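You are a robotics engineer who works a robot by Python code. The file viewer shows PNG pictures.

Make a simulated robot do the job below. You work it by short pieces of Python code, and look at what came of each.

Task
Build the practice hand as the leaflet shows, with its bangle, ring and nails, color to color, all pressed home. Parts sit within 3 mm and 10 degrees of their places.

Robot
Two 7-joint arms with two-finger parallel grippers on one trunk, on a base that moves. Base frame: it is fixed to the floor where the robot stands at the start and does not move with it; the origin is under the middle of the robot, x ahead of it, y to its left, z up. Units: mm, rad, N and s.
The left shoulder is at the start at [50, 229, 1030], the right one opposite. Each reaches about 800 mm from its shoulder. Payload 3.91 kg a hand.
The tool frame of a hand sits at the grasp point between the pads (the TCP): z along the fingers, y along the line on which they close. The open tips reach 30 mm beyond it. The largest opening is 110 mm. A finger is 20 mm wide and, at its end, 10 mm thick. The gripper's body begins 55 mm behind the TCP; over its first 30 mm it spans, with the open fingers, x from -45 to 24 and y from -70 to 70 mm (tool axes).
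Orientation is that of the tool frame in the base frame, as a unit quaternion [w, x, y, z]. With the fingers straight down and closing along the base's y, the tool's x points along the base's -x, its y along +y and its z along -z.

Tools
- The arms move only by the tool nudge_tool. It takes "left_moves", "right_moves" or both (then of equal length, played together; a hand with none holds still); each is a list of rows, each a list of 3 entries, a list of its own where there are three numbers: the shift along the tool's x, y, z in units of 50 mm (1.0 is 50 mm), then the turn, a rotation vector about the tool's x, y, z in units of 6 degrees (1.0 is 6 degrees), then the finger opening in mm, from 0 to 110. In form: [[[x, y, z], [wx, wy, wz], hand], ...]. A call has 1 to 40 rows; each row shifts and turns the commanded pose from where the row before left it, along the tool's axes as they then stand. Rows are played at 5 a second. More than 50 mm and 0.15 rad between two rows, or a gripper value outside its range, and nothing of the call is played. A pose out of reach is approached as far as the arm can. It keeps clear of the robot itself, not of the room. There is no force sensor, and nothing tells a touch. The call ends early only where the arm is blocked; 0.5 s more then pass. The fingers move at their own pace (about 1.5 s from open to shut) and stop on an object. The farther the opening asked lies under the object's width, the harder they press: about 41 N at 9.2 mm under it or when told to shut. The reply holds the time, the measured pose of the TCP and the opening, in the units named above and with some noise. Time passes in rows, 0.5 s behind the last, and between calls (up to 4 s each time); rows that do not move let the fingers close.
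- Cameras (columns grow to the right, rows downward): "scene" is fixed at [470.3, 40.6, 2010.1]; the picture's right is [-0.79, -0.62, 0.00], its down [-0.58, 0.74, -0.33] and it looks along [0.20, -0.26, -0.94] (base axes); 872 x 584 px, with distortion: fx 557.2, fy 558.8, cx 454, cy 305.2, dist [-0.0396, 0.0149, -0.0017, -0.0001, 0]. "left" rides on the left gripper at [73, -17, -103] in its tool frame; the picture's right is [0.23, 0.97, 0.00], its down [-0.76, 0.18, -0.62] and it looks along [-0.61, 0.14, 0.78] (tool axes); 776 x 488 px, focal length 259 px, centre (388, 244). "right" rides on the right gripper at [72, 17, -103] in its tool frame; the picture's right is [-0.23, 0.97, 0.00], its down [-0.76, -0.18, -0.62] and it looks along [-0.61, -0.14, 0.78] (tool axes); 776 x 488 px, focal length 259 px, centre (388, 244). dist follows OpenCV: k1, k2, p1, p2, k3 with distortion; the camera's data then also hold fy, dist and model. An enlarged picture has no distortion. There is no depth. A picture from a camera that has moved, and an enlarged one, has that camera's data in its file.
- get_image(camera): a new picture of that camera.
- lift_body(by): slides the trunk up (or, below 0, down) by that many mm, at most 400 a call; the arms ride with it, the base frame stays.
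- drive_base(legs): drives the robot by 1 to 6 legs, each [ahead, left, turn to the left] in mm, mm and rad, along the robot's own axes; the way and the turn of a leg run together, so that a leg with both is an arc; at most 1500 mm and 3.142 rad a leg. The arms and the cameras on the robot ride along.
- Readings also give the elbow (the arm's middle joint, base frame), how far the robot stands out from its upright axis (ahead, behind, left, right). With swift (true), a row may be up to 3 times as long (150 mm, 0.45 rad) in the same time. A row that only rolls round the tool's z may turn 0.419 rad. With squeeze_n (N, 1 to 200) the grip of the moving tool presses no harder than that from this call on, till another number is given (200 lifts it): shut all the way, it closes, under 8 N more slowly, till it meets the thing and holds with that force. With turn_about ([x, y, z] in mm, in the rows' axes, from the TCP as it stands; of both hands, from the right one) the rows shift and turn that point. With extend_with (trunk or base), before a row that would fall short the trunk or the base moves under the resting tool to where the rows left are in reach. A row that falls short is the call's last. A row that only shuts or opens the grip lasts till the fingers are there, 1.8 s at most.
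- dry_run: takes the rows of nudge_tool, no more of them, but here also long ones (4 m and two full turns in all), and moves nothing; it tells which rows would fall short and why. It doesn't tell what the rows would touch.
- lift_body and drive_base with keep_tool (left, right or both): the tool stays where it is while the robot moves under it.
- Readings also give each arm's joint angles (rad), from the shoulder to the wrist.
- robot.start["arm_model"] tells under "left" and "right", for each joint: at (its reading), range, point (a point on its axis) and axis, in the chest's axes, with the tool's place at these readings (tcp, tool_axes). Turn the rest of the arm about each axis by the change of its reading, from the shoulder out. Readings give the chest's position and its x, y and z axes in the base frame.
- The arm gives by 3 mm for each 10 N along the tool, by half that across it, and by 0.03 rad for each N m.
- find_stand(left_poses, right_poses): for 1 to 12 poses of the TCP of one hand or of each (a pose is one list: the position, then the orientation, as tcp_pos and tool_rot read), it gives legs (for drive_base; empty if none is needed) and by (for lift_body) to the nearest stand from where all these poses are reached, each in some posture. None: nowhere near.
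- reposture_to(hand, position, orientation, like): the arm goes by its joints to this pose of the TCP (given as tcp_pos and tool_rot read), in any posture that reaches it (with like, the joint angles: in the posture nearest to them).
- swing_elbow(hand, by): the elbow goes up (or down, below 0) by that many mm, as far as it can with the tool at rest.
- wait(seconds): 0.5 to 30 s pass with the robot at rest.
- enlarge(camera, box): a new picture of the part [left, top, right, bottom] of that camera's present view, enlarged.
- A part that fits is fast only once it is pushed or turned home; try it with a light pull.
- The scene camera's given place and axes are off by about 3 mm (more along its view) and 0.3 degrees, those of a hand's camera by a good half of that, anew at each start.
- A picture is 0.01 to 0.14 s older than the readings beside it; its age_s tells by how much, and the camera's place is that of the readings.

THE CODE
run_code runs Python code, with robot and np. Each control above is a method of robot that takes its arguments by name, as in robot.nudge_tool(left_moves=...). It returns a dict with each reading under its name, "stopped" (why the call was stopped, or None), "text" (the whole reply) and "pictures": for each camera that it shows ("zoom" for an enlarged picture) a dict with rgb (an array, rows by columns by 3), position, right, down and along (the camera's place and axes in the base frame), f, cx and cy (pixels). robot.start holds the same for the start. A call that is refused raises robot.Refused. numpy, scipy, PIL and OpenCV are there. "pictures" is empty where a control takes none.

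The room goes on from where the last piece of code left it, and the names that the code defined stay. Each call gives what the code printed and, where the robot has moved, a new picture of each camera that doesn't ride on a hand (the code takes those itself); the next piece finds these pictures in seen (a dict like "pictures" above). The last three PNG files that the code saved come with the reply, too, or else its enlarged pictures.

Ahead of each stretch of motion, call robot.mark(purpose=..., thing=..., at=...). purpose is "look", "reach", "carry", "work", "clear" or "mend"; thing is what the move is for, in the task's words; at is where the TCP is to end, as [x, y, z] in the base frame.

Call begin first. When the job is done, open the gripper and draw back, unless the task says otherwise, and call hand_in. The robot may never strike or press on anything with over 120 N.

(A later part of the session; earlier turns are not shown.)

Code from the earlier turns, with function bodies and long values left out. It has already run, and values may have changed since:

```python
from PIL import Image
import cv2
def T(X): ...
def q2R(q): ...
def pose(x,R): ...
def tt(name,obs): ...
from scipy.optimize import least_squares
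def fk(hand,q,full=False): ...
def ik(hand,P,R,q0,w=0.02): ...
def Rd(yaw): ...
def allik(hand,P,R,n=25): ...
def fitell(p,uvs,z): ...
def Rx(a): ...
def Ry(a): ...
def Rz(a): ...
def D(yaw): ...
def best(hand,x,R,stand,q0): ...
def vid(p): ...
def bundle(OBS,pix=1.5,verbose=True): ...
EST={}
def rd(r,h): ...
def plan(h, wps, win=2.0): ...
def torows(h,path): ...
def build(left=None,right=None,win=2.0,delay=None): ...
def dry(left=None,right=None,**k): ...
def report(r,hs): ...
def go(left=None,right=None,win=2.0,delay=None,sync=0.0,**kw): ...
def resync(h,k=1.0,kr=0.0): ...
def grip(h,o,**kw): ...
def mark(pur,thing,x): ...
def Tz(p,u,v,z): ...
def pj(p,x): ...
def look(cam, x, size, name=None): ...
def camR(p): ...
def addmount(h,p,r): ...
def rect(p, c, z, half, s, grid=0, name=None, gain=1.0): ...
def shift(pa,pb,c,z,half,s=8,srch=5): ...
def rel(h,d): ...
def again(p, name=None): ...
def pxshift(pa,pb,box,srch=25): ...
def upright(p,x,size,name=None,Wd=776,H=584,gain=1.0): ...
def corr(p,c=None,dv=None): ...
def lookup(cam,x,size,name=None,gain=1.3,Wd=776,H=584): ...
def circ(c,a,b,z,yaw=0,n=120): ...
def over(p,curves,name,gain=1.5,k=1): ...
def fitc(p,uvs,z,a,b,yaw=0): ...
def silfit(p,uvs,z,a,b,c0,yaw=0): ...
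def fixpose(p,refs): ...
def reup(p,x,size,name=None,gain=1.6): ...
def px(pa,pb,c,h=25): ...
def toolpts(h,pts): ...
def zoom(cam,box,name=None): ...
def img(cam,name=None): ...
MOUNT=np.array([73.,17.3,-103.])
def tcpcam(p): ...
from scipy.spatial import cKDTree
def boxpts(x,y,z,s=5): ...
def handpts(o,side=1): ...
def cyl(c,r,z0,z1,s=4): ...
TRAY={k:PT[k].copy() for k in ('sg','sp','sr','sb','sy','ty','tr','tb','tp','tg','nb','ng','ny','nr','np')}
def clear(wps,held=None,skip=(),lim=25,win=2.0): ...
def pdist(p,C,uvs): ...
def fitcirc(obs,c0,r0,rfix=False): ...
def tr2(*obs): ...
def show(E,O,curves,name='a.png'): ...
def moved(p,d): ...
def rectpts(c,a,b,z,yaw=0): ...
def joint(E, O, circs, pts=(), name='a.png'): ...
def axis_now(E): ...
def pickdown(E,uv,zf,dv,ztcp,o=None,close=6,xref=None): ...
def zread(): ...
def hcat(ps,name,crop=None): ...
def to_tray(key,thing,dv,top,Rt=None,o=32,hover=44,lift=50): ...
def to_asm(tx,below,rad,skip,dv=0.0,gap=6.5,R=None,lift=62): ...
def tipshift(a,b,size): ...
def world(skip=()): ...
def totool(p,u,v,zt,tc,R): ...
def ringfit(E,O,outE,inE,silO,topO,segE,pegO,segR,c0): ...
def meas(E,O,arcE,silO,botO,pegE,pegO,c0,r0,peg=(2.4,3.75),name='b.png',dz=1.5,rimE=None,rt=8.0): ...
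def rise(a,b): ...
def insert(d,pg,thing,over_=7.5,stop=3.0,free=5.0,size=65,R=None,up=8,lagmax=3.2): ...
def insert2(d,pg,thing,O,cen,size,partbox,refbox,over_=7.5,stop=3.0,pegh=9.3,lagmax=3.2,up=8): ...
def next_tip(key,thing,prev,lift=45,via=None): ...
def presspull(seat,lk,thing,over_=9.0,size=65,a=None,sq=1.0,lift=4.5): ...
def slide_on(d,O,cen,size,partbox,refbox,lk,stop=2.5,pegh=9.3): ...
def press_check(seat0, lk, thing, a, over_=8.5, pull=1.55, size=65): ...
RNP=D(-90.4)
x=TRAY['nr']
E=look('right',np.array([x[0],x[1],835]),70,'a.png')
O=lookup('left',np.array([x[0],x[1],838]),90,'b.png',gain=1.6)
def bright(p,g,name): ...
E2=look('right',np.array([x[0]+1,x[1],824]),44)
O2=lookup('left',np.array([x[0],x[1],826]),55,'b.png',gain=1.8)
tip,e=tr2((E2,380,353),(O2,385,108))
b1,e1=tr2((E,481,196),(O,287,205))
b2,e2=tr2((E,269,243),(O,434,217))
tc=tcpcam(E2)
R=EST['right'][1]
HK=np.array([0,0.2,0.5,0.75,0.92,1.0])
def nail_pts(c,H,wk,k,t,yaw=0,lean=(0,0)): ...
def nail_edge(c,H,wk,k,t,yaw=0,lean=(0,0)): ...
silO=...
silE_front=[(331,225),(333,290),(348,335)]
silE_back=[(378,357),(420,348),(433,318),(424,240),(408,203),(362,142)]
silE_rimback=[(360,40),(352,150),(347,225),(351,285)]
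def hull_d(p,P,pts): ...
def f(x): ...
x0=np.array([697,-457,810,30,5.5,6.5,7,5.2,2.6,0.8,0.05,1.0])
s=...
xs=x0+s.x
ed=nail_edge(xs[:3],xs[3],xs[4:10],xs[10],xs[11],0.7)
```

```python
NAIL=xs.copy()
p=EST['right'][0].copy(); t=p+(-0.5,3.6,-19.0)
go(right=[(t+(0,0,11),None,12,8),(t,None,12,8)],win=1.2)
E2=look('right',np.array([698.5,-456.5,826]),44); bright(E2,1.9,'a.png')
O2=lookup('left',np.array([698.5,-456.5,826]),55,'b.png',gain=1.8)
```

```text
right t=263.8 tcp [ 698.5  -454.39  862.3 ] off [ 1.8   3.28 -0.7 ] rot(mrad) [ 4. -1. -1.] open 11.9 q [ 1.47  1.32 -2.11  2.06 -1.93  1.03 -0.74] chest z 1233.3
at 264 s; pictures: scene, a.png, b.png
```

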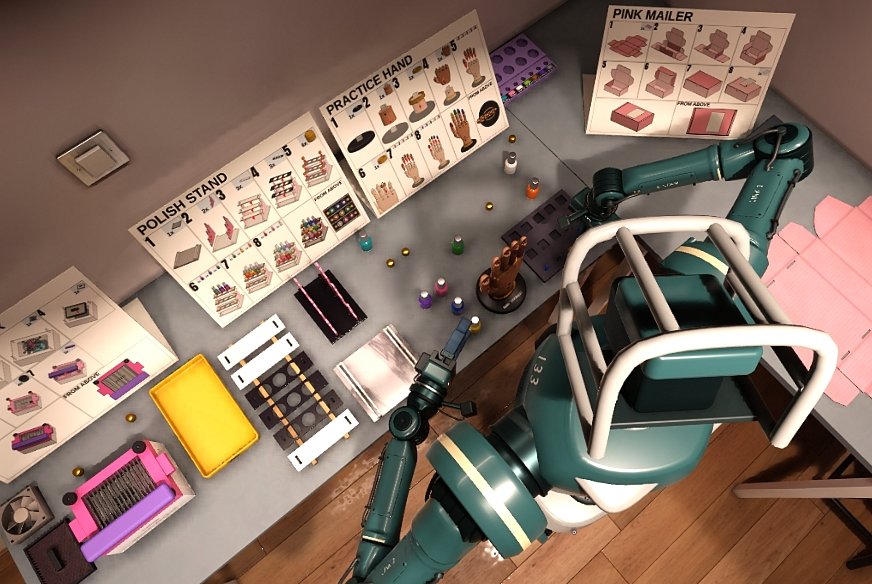

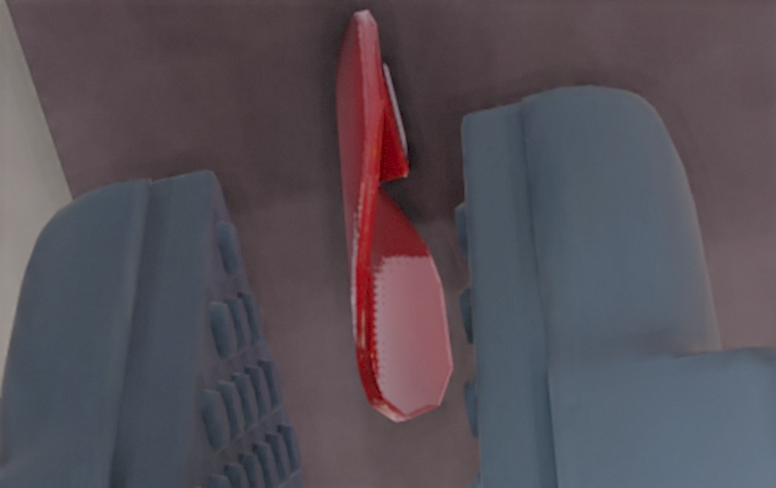

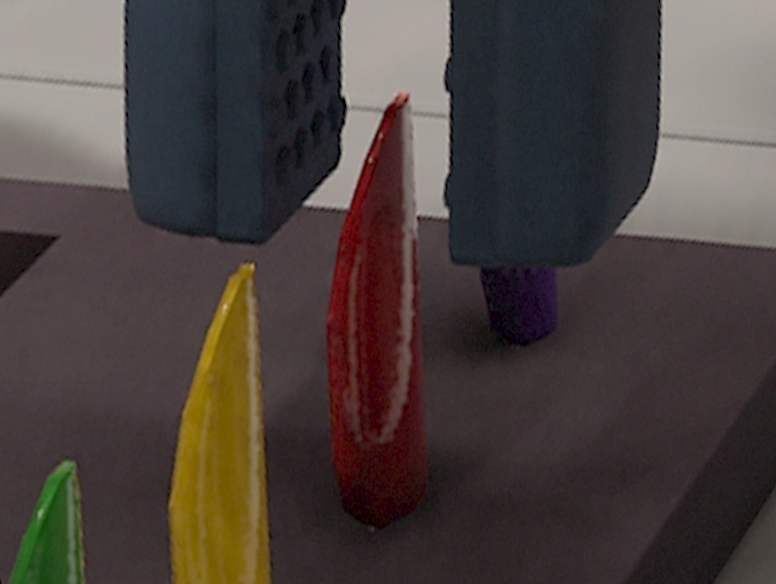

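```python
Eb,Ob=E2,O2
grip('right',0)
E2=look('right',np.array([698.5,-456.5,820]),44); bright(E2,1.9,'a.png')
O2=lookup('left',np.array([698.5,-456.5,826]),55,'b.png',gain=1.8)
```

```text
right t=264.6 tcp [ 699.96 -456.32  862.6 ] off [ 3.25  1.35 -0.4 ] rot(mrad) [ 5. -4. -1.] open 1.5 q [ 1.47  1.32 -2.11  2.06 -1.93  1.03 -0.74] chest z 1233.2
at 265 s; pictures: scene, a.png, b.png
```

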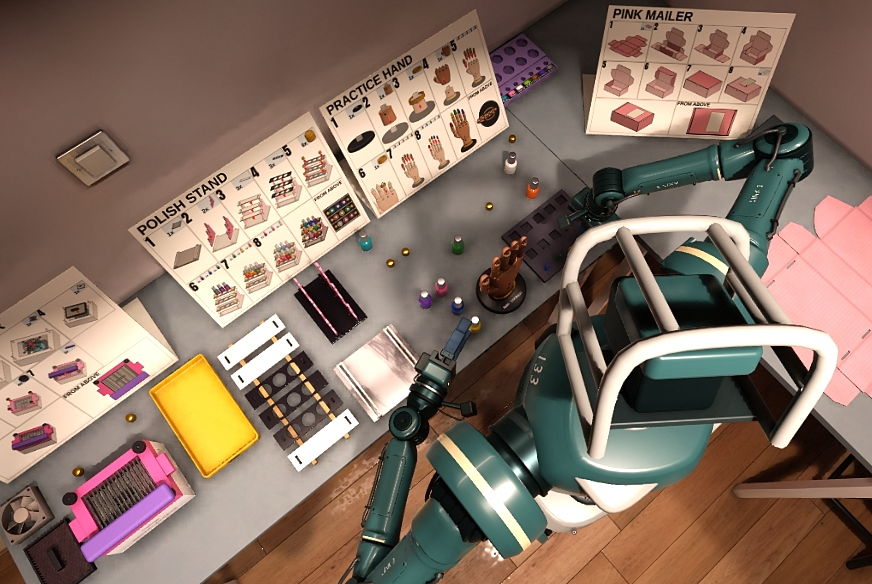

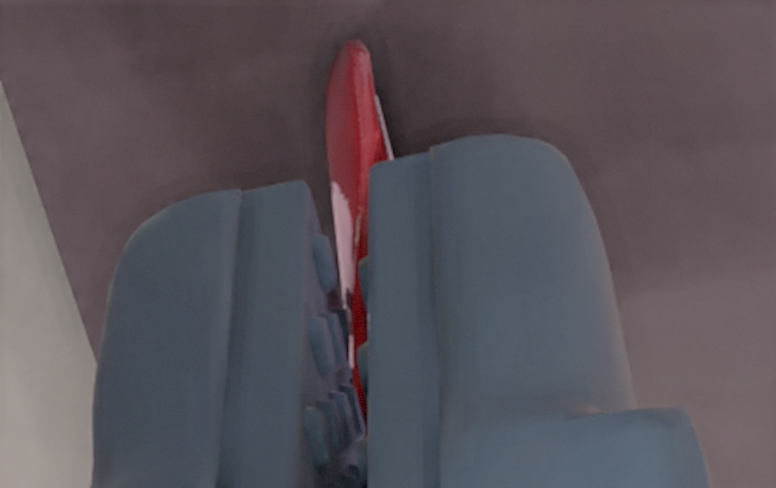

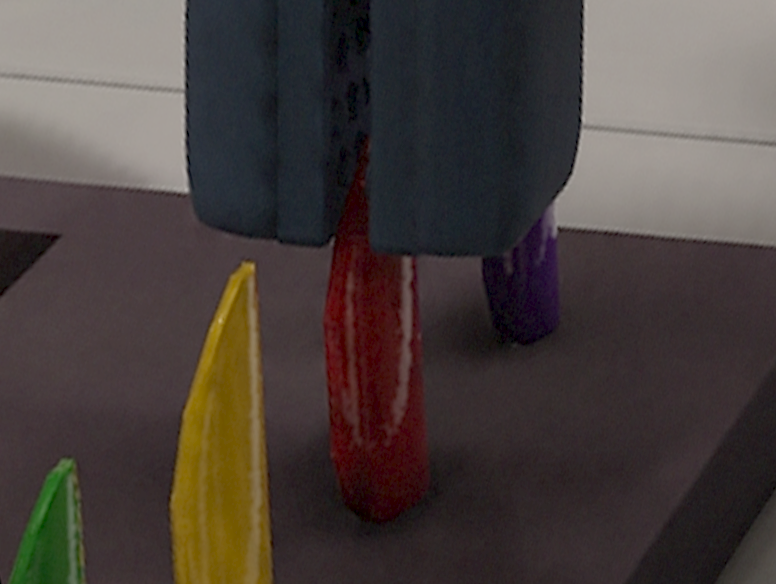

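```python
Eg,Og=E2,O2
mark('carry','red nail',(721.5,-163.5,1022))
go(right=[(rel('right',(0,0,16)),None,None,8)],win=1.2)
E2=look('right',np.array([698.5,-456.5,825]),44); bright(E2,1.9,'a.png')
O2=lookup('left',np.array([698.5,-456.5,832]),55,'b.png',gain=1.8)
c=lookup('left',np.array([723.5,-163.5,975]),40,'c.png',gain=1.5)
```

```text
right t=265.7 tcp [ 698.7  -457.11  877.7 ] off [ 1.99  0.56 -1.3 ] rot(mrad) [ 4. -1. -1.] open 1.6 q [ 1.5   1.36 -2.09  2.09 -1.91  1.07 -0.76] chest z 1233.2
at 266 s; pictures: scene, a.png, b.png, c.png
```

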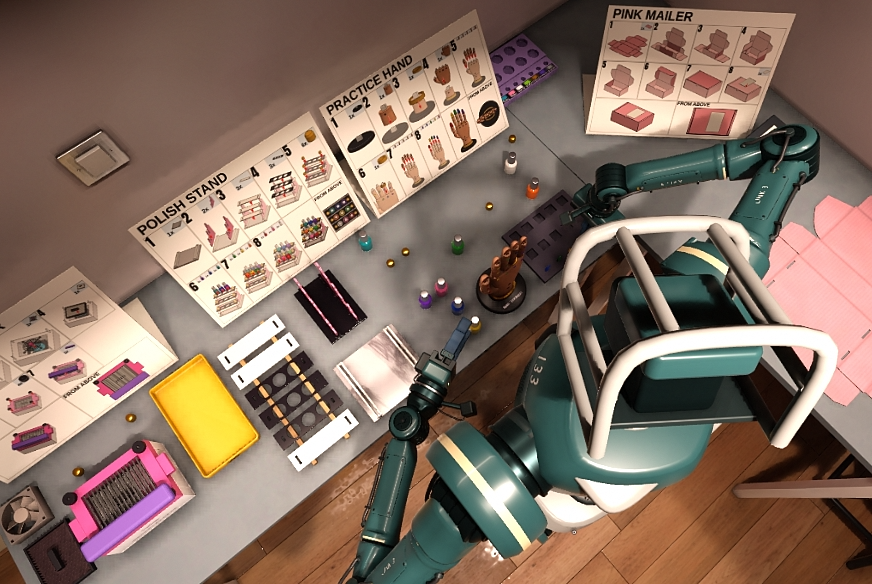

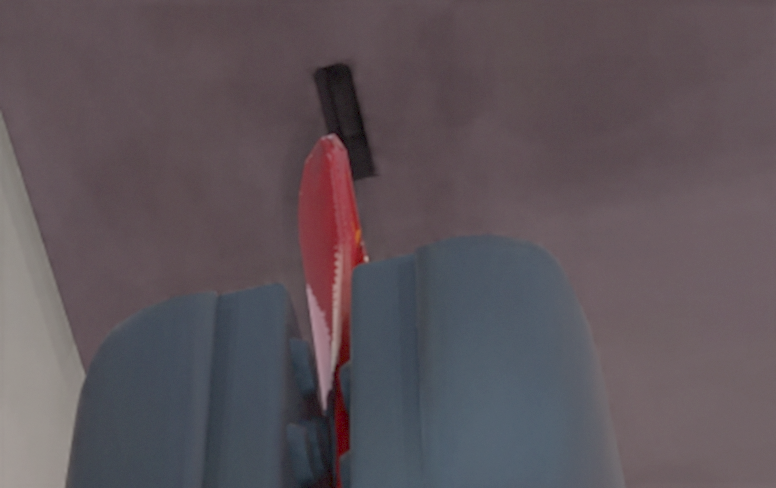

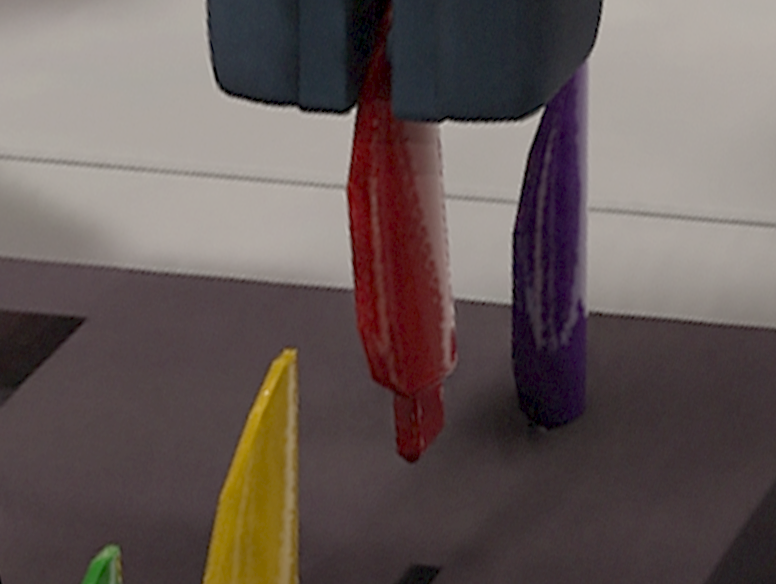

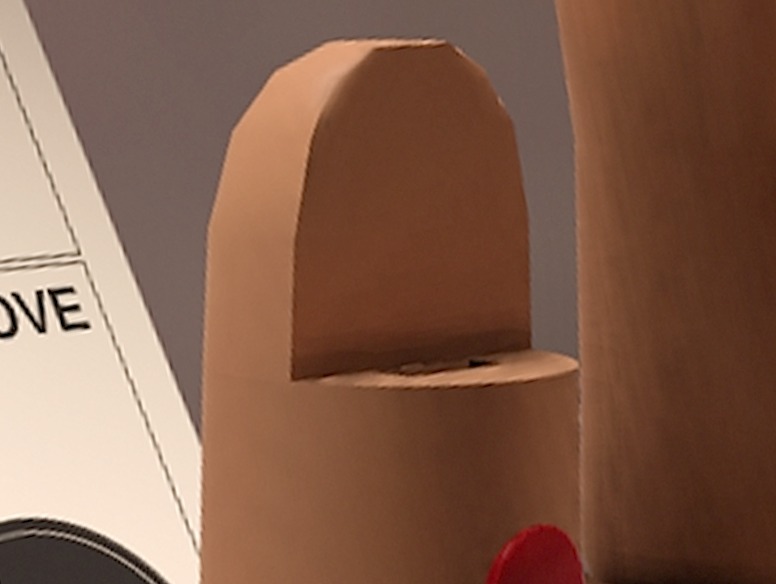

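```python
def redness(p):
    a=p['rgb'].astype(np.float32)+4; return cv2.GaussianBlur((a[...,0]-0.5*(a[...,1]+a[...,2]))/(a.sum(2)),(0,0),1.2)
def rows_sil(m,ys,xr,th):
    out=[]
    for y in ys:
        r_=m[y,xr[0]:xr[1]]; i=np.where(r_>th)[0]
        if len(i)==0: out.append((y,np.nan,np.nan)); continue
        a,b=i[0],i[-1]
        fa=(r_[a]-th)/(r_[a]-r_[a-1]) if a>0 else 0; fb=(r_[b]-th)/(r_[b]-r_[b+1]) if b<len(r_)-1 else 0
        out.append((y,xr[0]+a-fa,xr[0]+b+fb))
    return np.array(out)
mb,mg,mn=redness(Ob),redness(Og),redness(O2)
print(mb[400,380],mb[400,300],mb[400,450])
Sb=rows_sil(mb,range(270,525,12),(300,450),0.13); Sg=rows_sil(mg,range(270,525,12),(300,450),0.13); Sn=rows_sil(mn,range(140,470,12),(320,490),0.13)
print(np.round(np.c_[Sb,Sg[:,1:]],1)); print(np.round(Sn,1))
print([np.round(Tz(E2,*uv,810),2) for uv in [(315,68),(349,63),(376,175),(345,182)]])
```

```text
0.5022883 0.066704854 0.05609792
[[270.  332.  417.7 328.6 417.1]
 [282.  330.1 418.9 326.4 417.9]
 [294.  328.1 420.1 324.9 418.2]
 [306.  326.1 419.6 323.2 419.1]
 [318.  324.6 421.4 321.3 420.2]
 [330.  324.  421.7 321.7 420.9]
 [342.  324.7 422.9 322.1 423.1]
 [354.  324.7 423.5 323.1 423.5]
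 [366.  325.4 423.7 324.  422.8]
 [378.  326.1 423.1 324.8 423.3]
 [390.  326.3 423.6 325.7 424.3]
 [402.  327.  424.1 326.7 424.6]
 [414.  327.4 424.9 327.3 425.9]
 [426.  328.2 425.6 327.8 427. ]
 [438.  328.2 426.3 327.  427.4]
 [450.  329.3 426.8 327.7 429.5]
 [462.  329.9 428.6 329.3 430.2]
 [474.  333.  429.5 333.4 430.5]
 [486.  336.  429.  336.8 431.7]
 [498.  340.2 425.  340.1 423.1]
 [510.  343.1 415.3 347.4 409.3]
 [522.  359.5 394.5 363.6 395.2]]
[[140.  351.9 421.8]
 [152.  350.9 422. ]
 [164.  349.1 422.9]
 [176.  347.7 422.8]
 [188.  345.6 424. ]
 [200.  346.5 426. ]
 [212.  347.6 425.9]
 [224.  348.6 427.8]
 [236.  349.4 429.9]
 [248.  350.6 432.8]
 [260.  351.2 435.2]
 [272.  352.4 437.3]
 [284.  353.4 439.7]
 [296.  353.2 442.5]
 [308.  353.6 443.3]
 [320.  354.8 443.9]
 [332.  356.5 453.8]
 [344.  360.3 456.6]
 [356.  363.9 455.6]
 [368.  367.  448.1]
 [380.  371.4 442. ]
 [392.  390.3 441.6]
 [404.  392.  444. ]
 [416.  393.  444.7]
 [428.  393.9 443.1]
 [440.  394.2 434.8]
 [452.  395.9 424.8]
 [464.    nan   nan]]
[array([ 695.22, -451.36,  810.  ]), array([ 697.28, -451.5 ,  810.  ]), array([ 697.36, -458.83,  810.  ]), array([ 695.4 , -458.87,  810.  ])]
at 266 s; pictures: none, as the robot has not moved
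```

```python
TRAY.pop('nr',None)
Rn=Ry(-1.8)@RNP; print(Rn[:,2])
tgt=np.array([717.7,-164.5,1034.5]); p=EST['right'][0]
wr=[(p+(0,0,60),None,None,35),(np.array([700,-400,1050]),Rn,None,44),(np.array([705,-300,1122]),Rn,None,44),(np.array([714,-172,1122]),Rn,None,42),(tgt+(-1,2,55),Rn,None,30),(tgt,Rn,None,16)]
def clearn(wr,**k):
    clear(wr,held=None,**k)
    path=plan('right',wr,2.0); ob=world(k.get('skip',())); res={}
    pts=boxpts((-8,8),(-2,2),(30,59),2); prev=EST['right'][0]
    for i,(p_,R_,o_) in enumerate(path):
        for s_ in (0.33,0.66,1):
            P=prev+(p_-prev)*s_+pts@R_.T
            for n_,v in ob.items():
                dd=cKDTree(v).query(P,distance_upper_bound=25)[0].min()
                if dd<res.get(n_,(25,))[0]: res[n_]=(round(float(dd),1),i)
        prev=p_
    print('nail:',res)
clearn(wr,lim=20)
```

```text
[ 0.03  0.   -1.  ]
17 rows; near: {('fingers', 'finger y'): (4.2, 16)}
nail: {'ny': (24.7, 1), 'finger b': (20.0, 9), 'finger g': (13.3, 10), 'finger y': (6.2, 12), 'finger r': (0.6, 16), 'palm': (20.8, 16)}
at 266 s; pictures: none, as the robot has not moved
```

```python
go(right=wr)
sl=np.array([721.1,-163.4,969.7])
O=lookup('left',sl+(0,0,12),50,'a.png',gain=1.6)
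E=look('right',sl+(0,0,6),44); bright(E,1.6,'b.png')
```

```text
right t=269.4 tcp [ 720.56 -163.93 1035.4 ] off [2.86 0.57 0.9 ] rot(mrad) [2. 2. 5.] open 1.6 q [ 1.8   0.46 -1.82  2.11 -1.5   1.34  0.05] chest z 1231.6
at 269 s; pictures: scene, a.png, b.png
```

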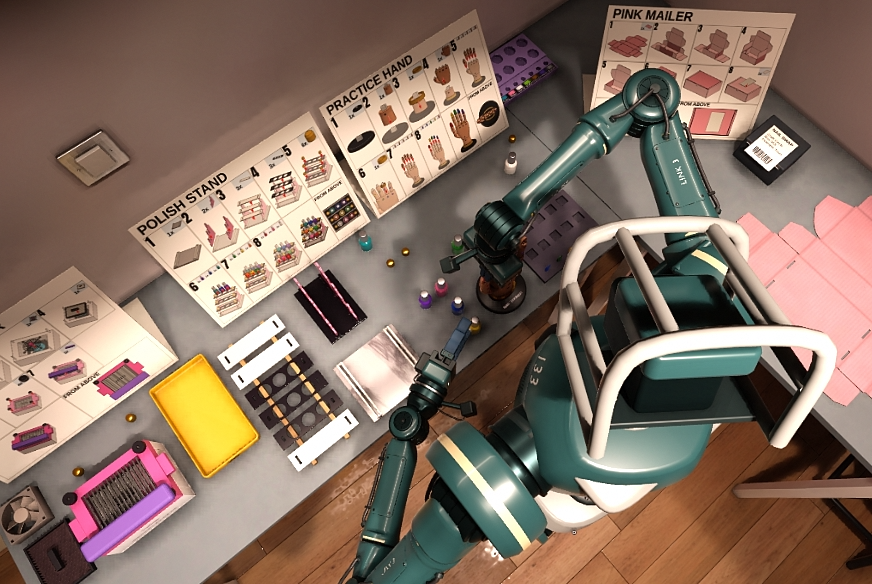

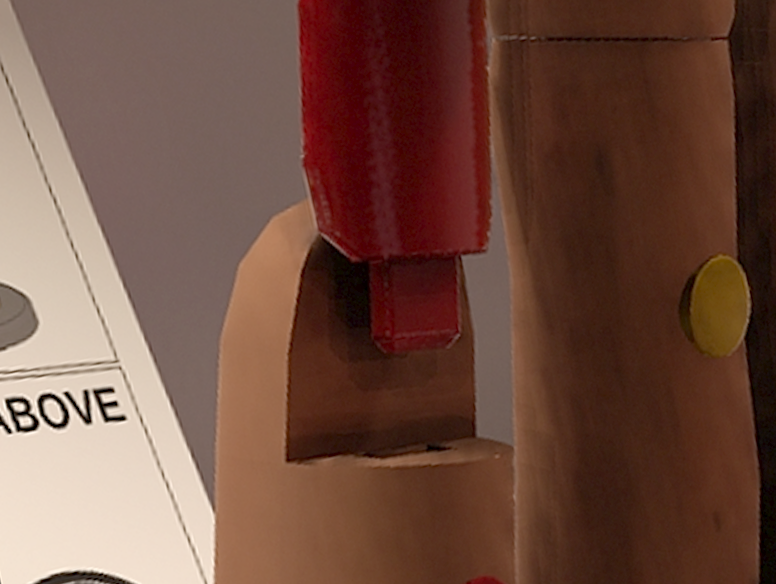

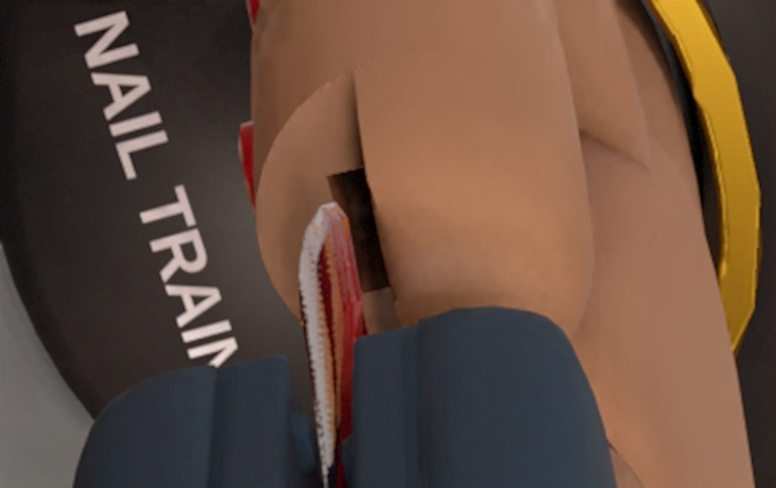

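```python
zl=969.7
S=[Tz(E,*uv,zl) for uv in [(328,175),(365,168),(390,287),(364,292),(353,70)]]; print(np.round(S,2))
rim=np.array([Tz(E,*uv,zl)[:2] for uv in [(353,70),(310,97),(275,140),(257,200),(265,265),(295,315)]])
s=least_squares(lambda x:np.hypot(*(rim-x[:2]).T)-x[2],[724,-163,9]); print('rim',s.x,s.fun)
F=Tz(E,330,204,zl+13.85); print('F',F,'tab top centre',F-(0.6,7.9,1.6))
print(T(corr(O)['right']),T(corr(O)['position']))
E3=look('right',sl+(0,0,4),24); bright(E3,1.8,'b.png')
O3=lookup('left',sl+(0,0,7),26,'a.png',gain=1.9)
```

```text
[[ 718.29 -161.04  969.7 ]
 [ 720.48 -161.15  969.7 ]
 [ 720.24 -168.72  969.7 ]
 [ 718.67 -168.66  969.7 ]
 [ 721.14 -155.31  969.7 ]]
rim [ 722.98 -164.79    9.67] [-0.02  0.02  0.03 -0.02 -0.01  0.01]
F [ 719.11 -156.96  983.55] tab top centre [ 718.51 -164.86  981.95]
[-0.74 -0.67 -0.  ] [ 555.64   21.04 1000.86]
at 269 s; pictures: b.png, a.png
```

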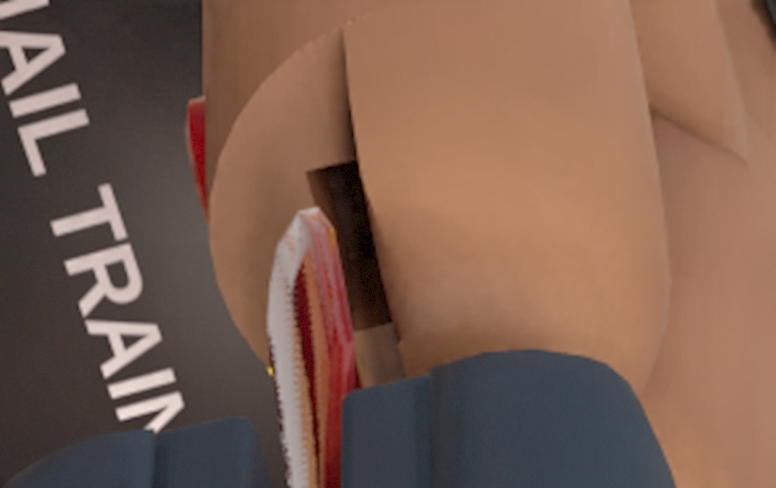

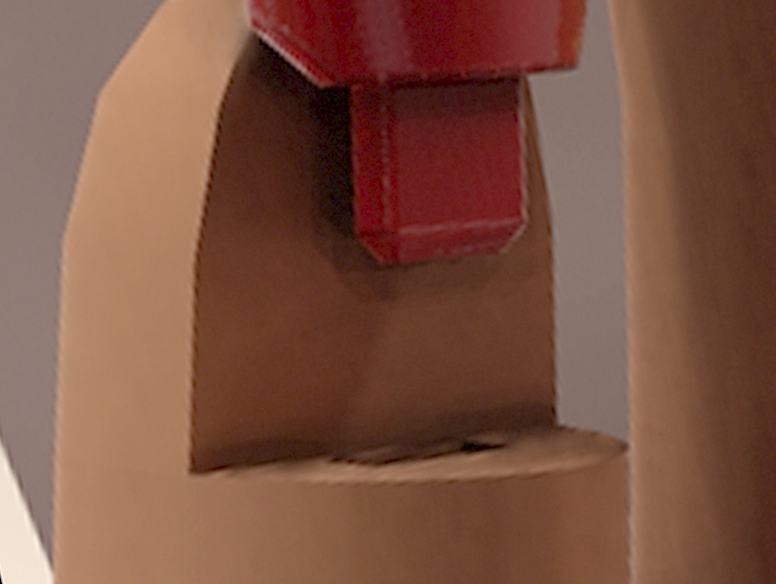

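```python
O0,E0=O3,E3
p0=EST['right'][0].copy()
go(right=[(p0+(0.8,0,-3),None,None,4,1.0),(p0+(0.8,0,-5.2),None,None,4,0.6)],win=1.0)
E3=look('right',sl+(0,0,4),24); bright(E3,1.8,'b.png')
O3=lookup('left',sl+(0,0,7),26,'a.png',gain=1.9)
```

```text
right t=270.4 tcp [ 720.37 -163.97 1029.3 ] off [1.87 0.53 0.  ] rot(mrad) [2. 2. 5.] open 1.6 q [ 1.79  0.46 -1.83  2.11 -1.51  1.33  0.05] chest z 1231.6
at 270 s; pictures: scene, b.png, a.png
```

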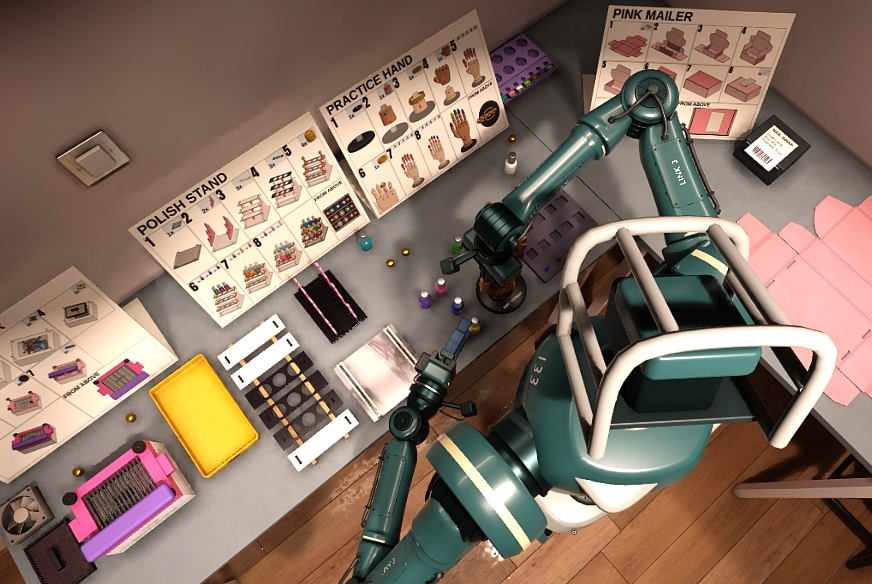

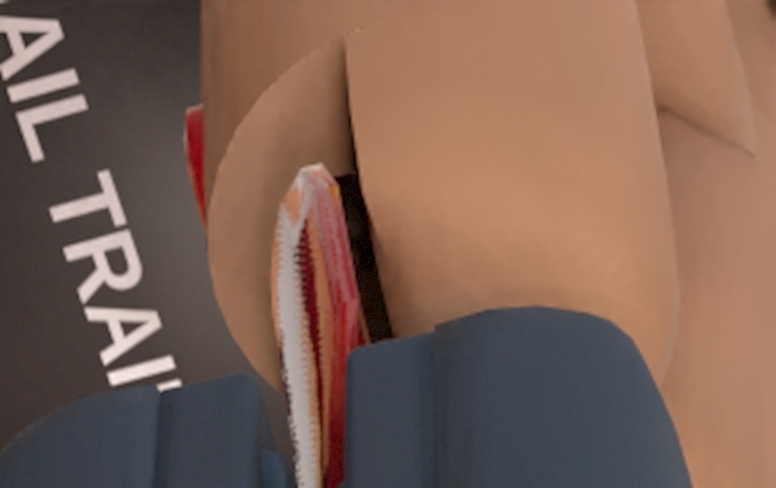

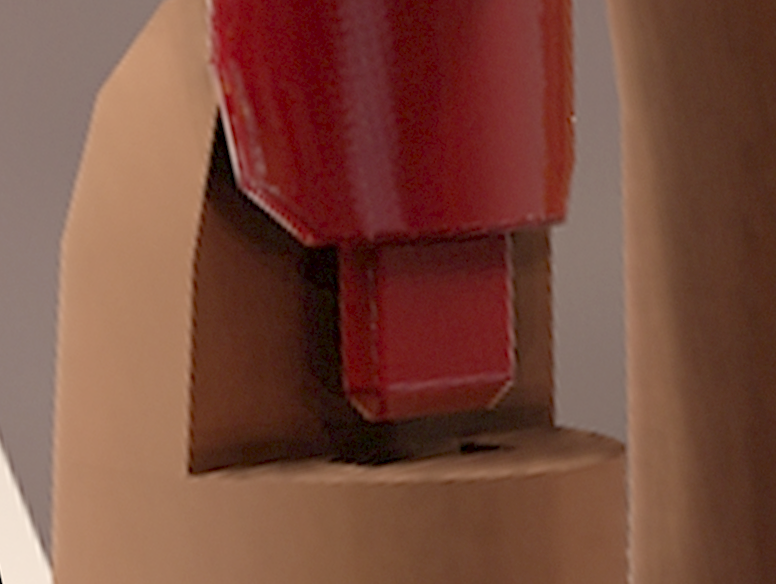

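```python
c0=Tz(E0,345,23,zl); s0=[Tz(E0,*uv,zl) for uv in [(306,172),(357,161)]]; F0=Tz(E0,310,210,zl+13.85); print(c0,s0,F0)
c1=Tz(E3,346,35,zl); F1=Tz(E3,313,166,zl+13.85-5.25); print(c1,Tz(E3,358,173,zl),F1)
print('moved',(F1-c1)-(F0-c0))
```

```text
[ 721.31 -155.19  969.7 ] [array([ 718.2 , -161.12,  969.7 ]), array([ 720.42, -161.16,  969.7 ])] [ 719.09 -156.97  983.55]
[ 721.22 -155.82  969.7 ] [ 720.33 -161.76  969.7 ] [ 719.25 -157.37  978.3 ]
moved [ 0.25  0.23 -5.25]
at 270 s; pictures: none, as the robot has not moved
```

```python
p0=EST['right'][0].copy()
go(right=[(p0+(0.6,0,-0.4),None,None,4,1.0),(p0+(0.6,0,-3.6),None,None,2.5)],win=1.0)
E3=look('right',sl+(0,0,4),24); bright(E3,1.8,'b.png')
O3=lookup('left',sl+(0,0,7),26,'a.png',gain=1.9)
```

```text
right t=271.6 tcp [ 720.95 -165.69 1028.1 ] off [ 1.85 -1.19  2.4 ] rot(mrad) [2. 2. 5.] open 1.6 q [ 1.78  0.46 -1.83  2.11 -1.52  1.33  0.05] chest z 1231.6
at 272 s; pictures: scene, b.png, a.png
```

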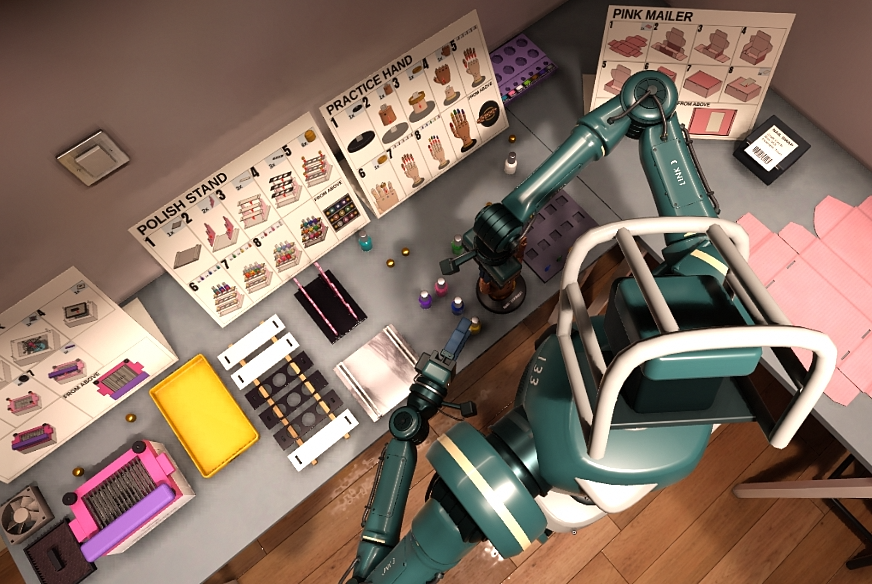

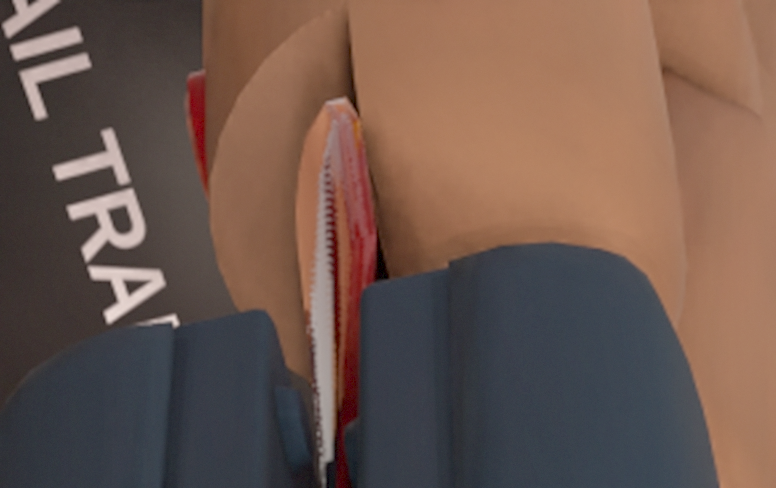

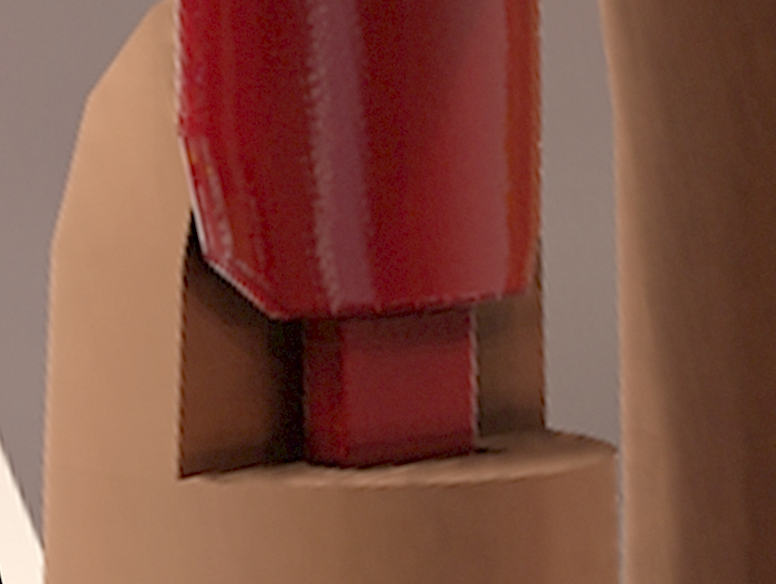

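```python
E4=look('right',sl+(0,2,4),28); bright(E4,1.8,'b.png')
def rimfit(E,pts,zl,r=None,c0=(724,-163)):
    rim=np.array([Tz(E,*uv,zl)[:2] for uv in pts])
    s=least_squares(lambda x:np.r_[np.hypot(*(rim-x[:2]).T)-x[2],(x[2]-(r or x[2]))*3],[c0[0],c0[1],r or 9]); return s.x
print(rimfit(E0,[(345,23),(285,60),(235,120),(209,210),(222,295),(262,360)],zl,9.67))
print(rimfit(E3,[(335,6),(285,42),(240,95),(210,195),(220,275),(238,308)],zl,9.67), Tz(E3,338,101,zl+13.85-5.25-2.4))
```

```text
[ 722.95 -164.72    9.67]
[ 723.28 -164.09    9.67] [ 720.7  -155.98  975.9 ]
at 272 s; pictures: b.png
```

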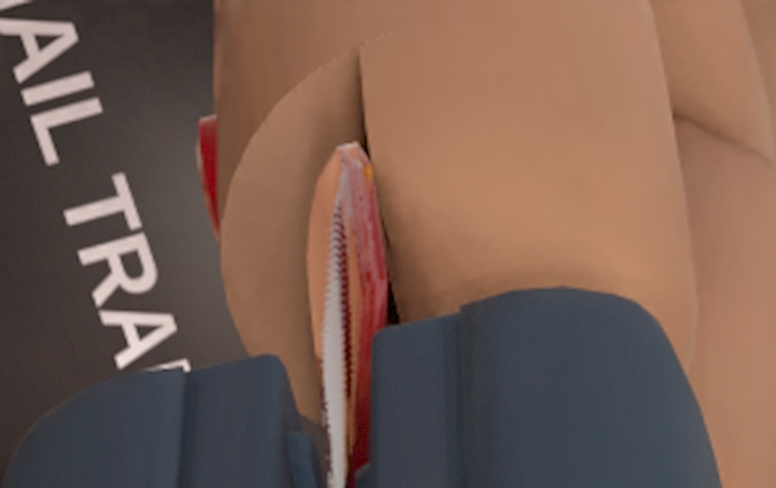

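```python
p0=EST['right'][0].copy()
go(right=[(p0+(-0.6,-0.1,0.3),None,None,4,1.2),(p0+(-0.6,-0.1,-1.5),None,None,2)],win=1.0)
E3=look('right',sl+(0,2,4),28); bright(E3,1.8,'b.png')
O3=lookup('left',sl+(0,0,7),26,'a.png',gain=1.9)
```

```text
right t=272.5 tcp [ 719.51 -163.34 1025.8 ] off [1.01 1.26 1.6 ] rot(mrad) [-3. -7. -0.] open 1.5 q [ 1.78  0.45 -1.83  2.12 -1.53  1.33  0.07] chest z 1231.7
at 273 s; pictures: scene, b.png, a.png
```

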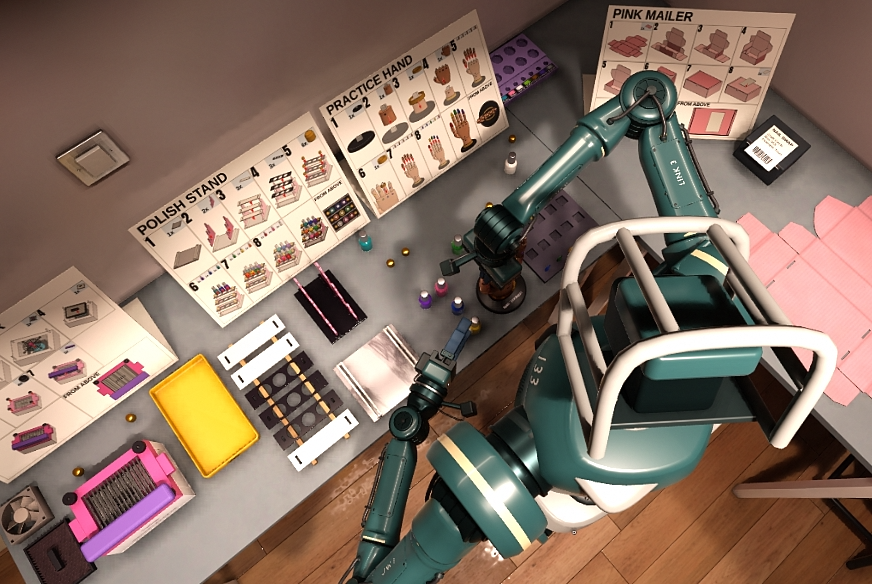

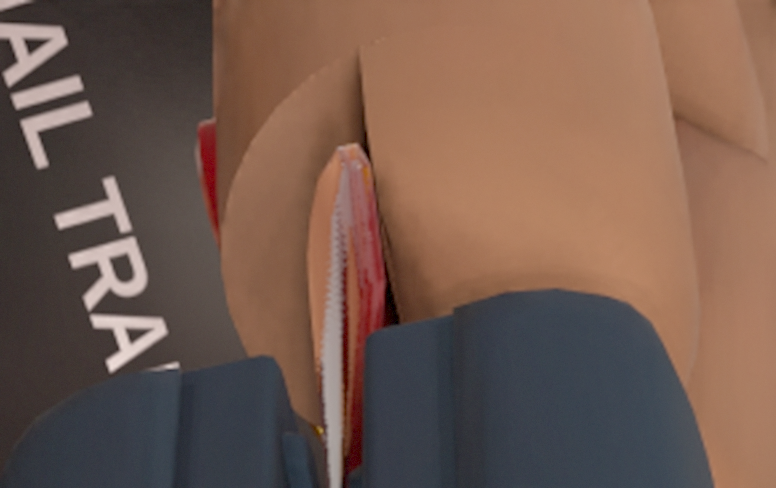

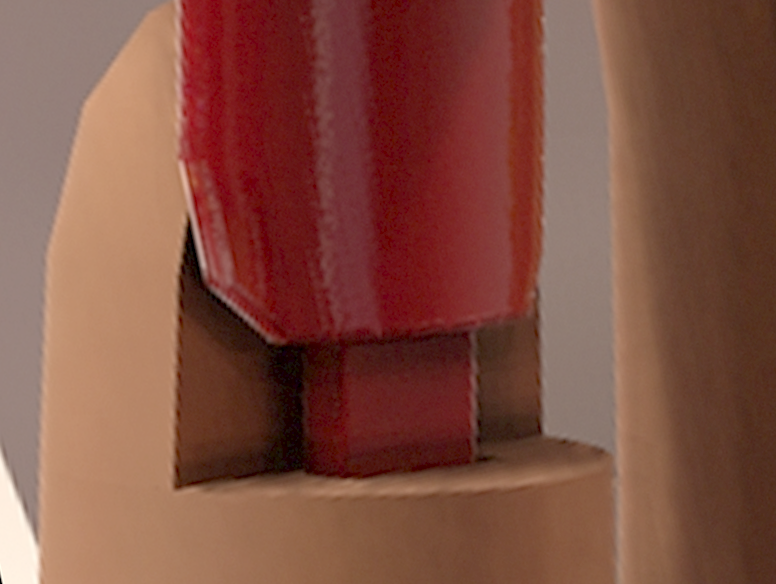

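```python
mark('work','red nail pressed home',rel('right',(0,0,-4.5)))
go(right=[(rel('right',(-0.2,0,-3.5)),None,None,2)],win=1.0)
E3=look('right',sl+(0,2,4),28); bright(E3,1.8,'b.png')
O3=lookup('left',sl+(0,0,14),50,'a.png',gain=1.9)
```

```text
right t=273.5 tcp [ 719.12 -164.35 1022.4 ] off [0.82 0.25 1.7 ] rot(mrad) [ 1. -5. -0.] open 1.5 q [ 1.78  0.45 -1.84  2.12 -1.54  1.32  0.07] chest z 1231.6
at 273 s; pictures: scene, b.png, a.png
```

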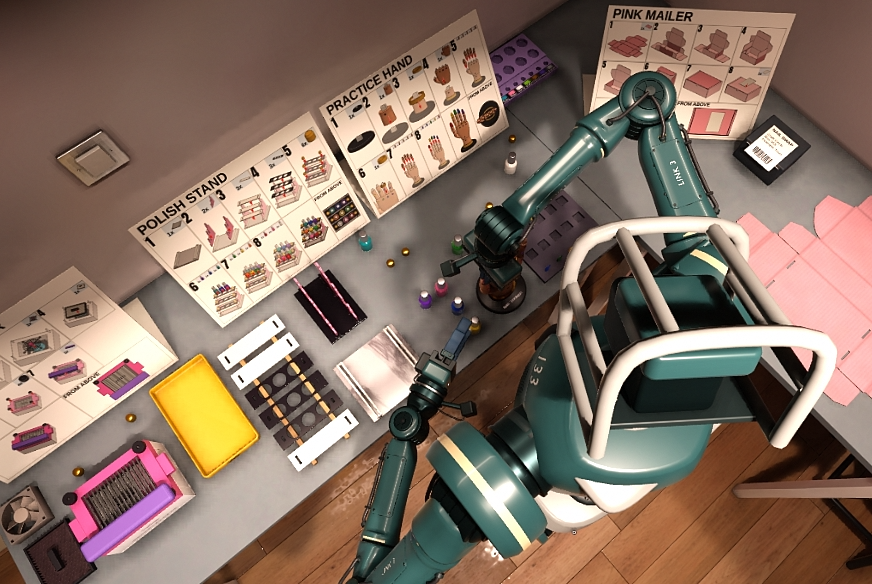

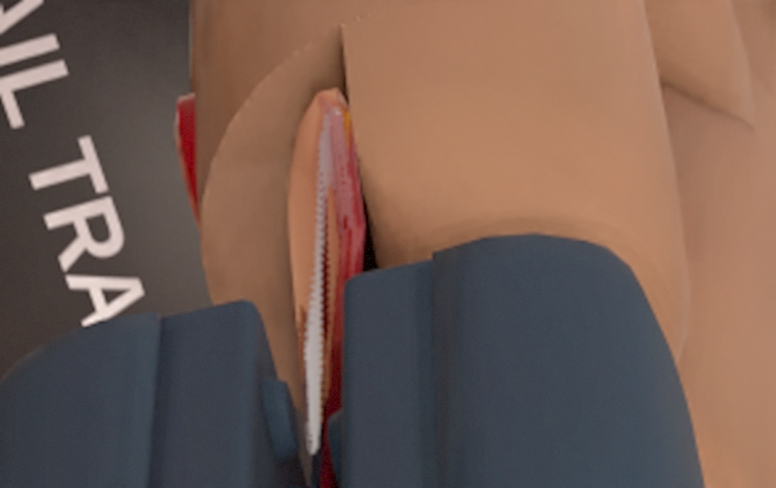

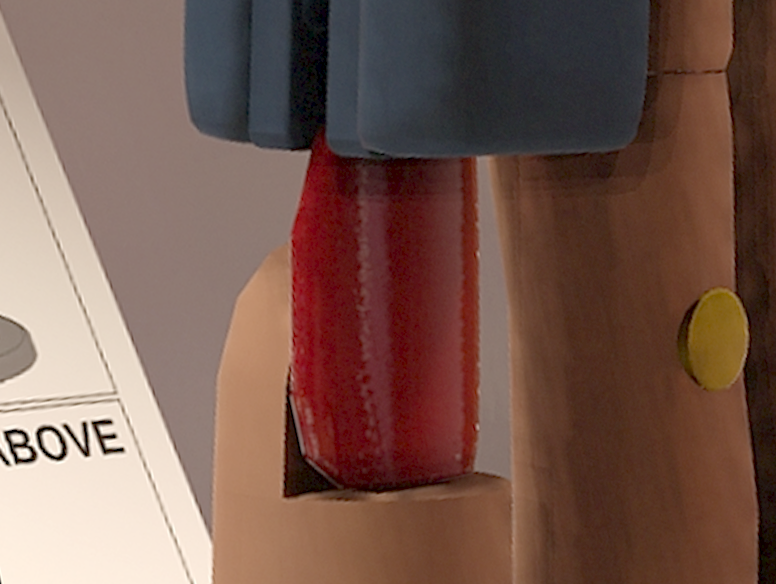

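```python
seat0=EST['right'][0].copy(); seat0[2]=1022.0; lk=sl+(0,0,14); a=O3
go(right=[(seat0-(0,0,6.5),None,None,3),(seat0-(0,0,6.5),None,None,4,2.5),(seat0-(0,0,1),None,None,4)],win=1.0); b=lookup('left',lk,50,gain=1.9)
hcat([a,b],'a.png',(140,640))
O3=lookup('left',sl+(0,0,4),26,'b.png',gain=1.9)
print(pxshift(a,b,(170,60,660,175),40),pxshift(a,b,(270,380,500,510),40),pxshift(a,b,(200,230,290,420),40))
```

```text
right t=275.1 tcp [ 719.65 -164.44 1023.  ] off [1.35 0.16 2.  ] rot(mrad) [ 1. -5.  3.] open 1.5 q [ 1.77  0.45 -1.84  2.11 -1.54  1.33  0.07] chest z 1231.4
(array([-10.46,  11.91]), 0.99) (array([-7.08,  3.38]), 0.92) (array([-6.89,  5.02]), 0.96)
at 275 s; pictures: scene, a.png, b.png
```

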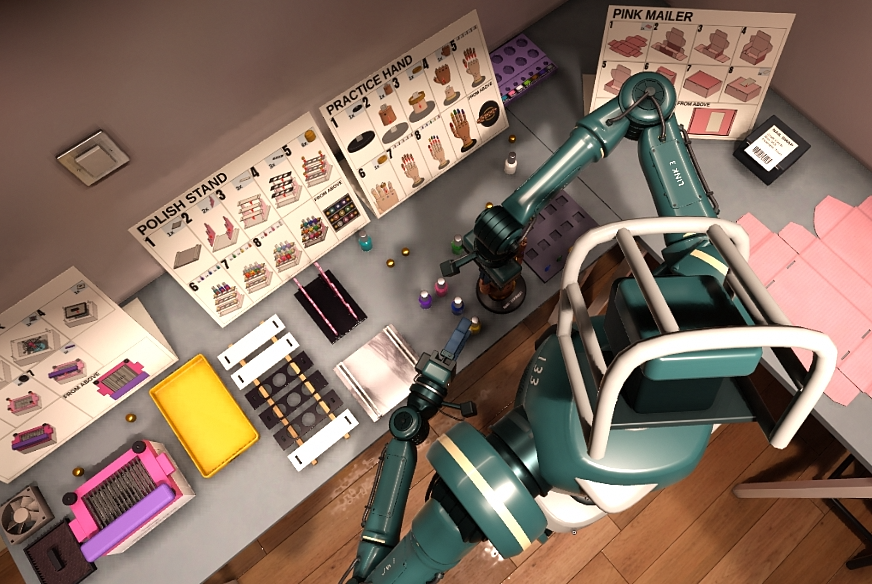

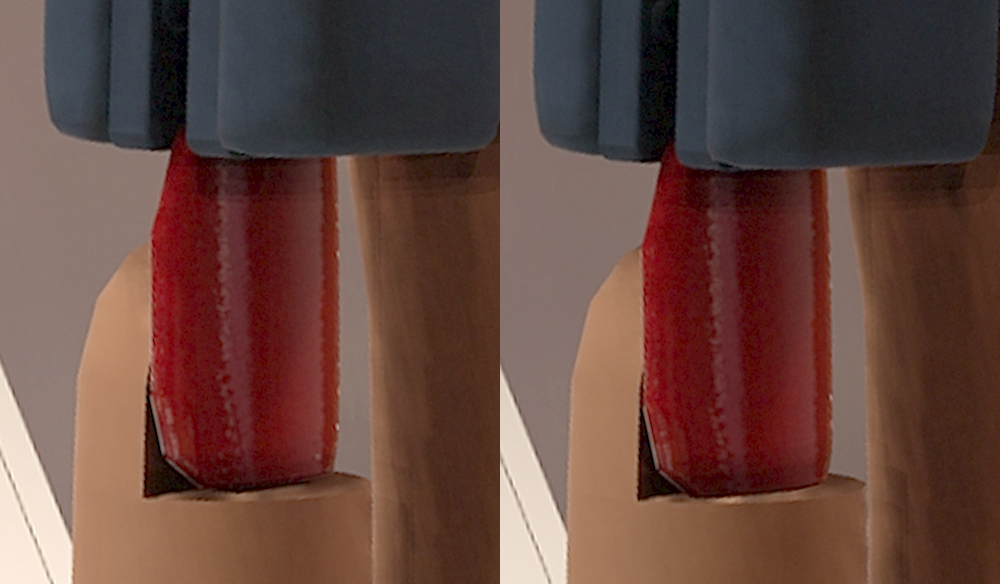

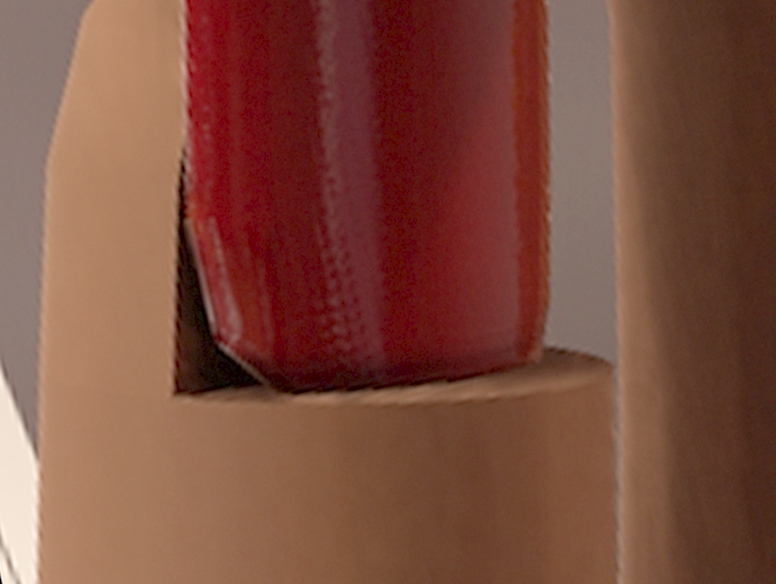

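```python
mark('work','light pull on the red nail',seat0+(0,0,1.4))
go(right=[(seat0+(0,0,1.4),None,None,2)],win=1.0); c=lookup('left',lk,50,gain=1.9)
hcat([b,c],'a.png',(140,640))
O4=lookup('left',sl+(0,0,4),26,gain=1.9); hcat([O3,O4],'b.png',(140,640))
```

```text
right t=275.9 tcp [ 719.26 -164.52 1023.2 ] off [ 0.96  0.08 -0.2 ] rot(mrad) [-2. -3.  3.] open 1.5 q [ 1.78  0.45 -1.84  2.12 -1.54  1.33  0.07] chest z 1231.4
at 276 s; pictures: scene, a.png, b.png
```

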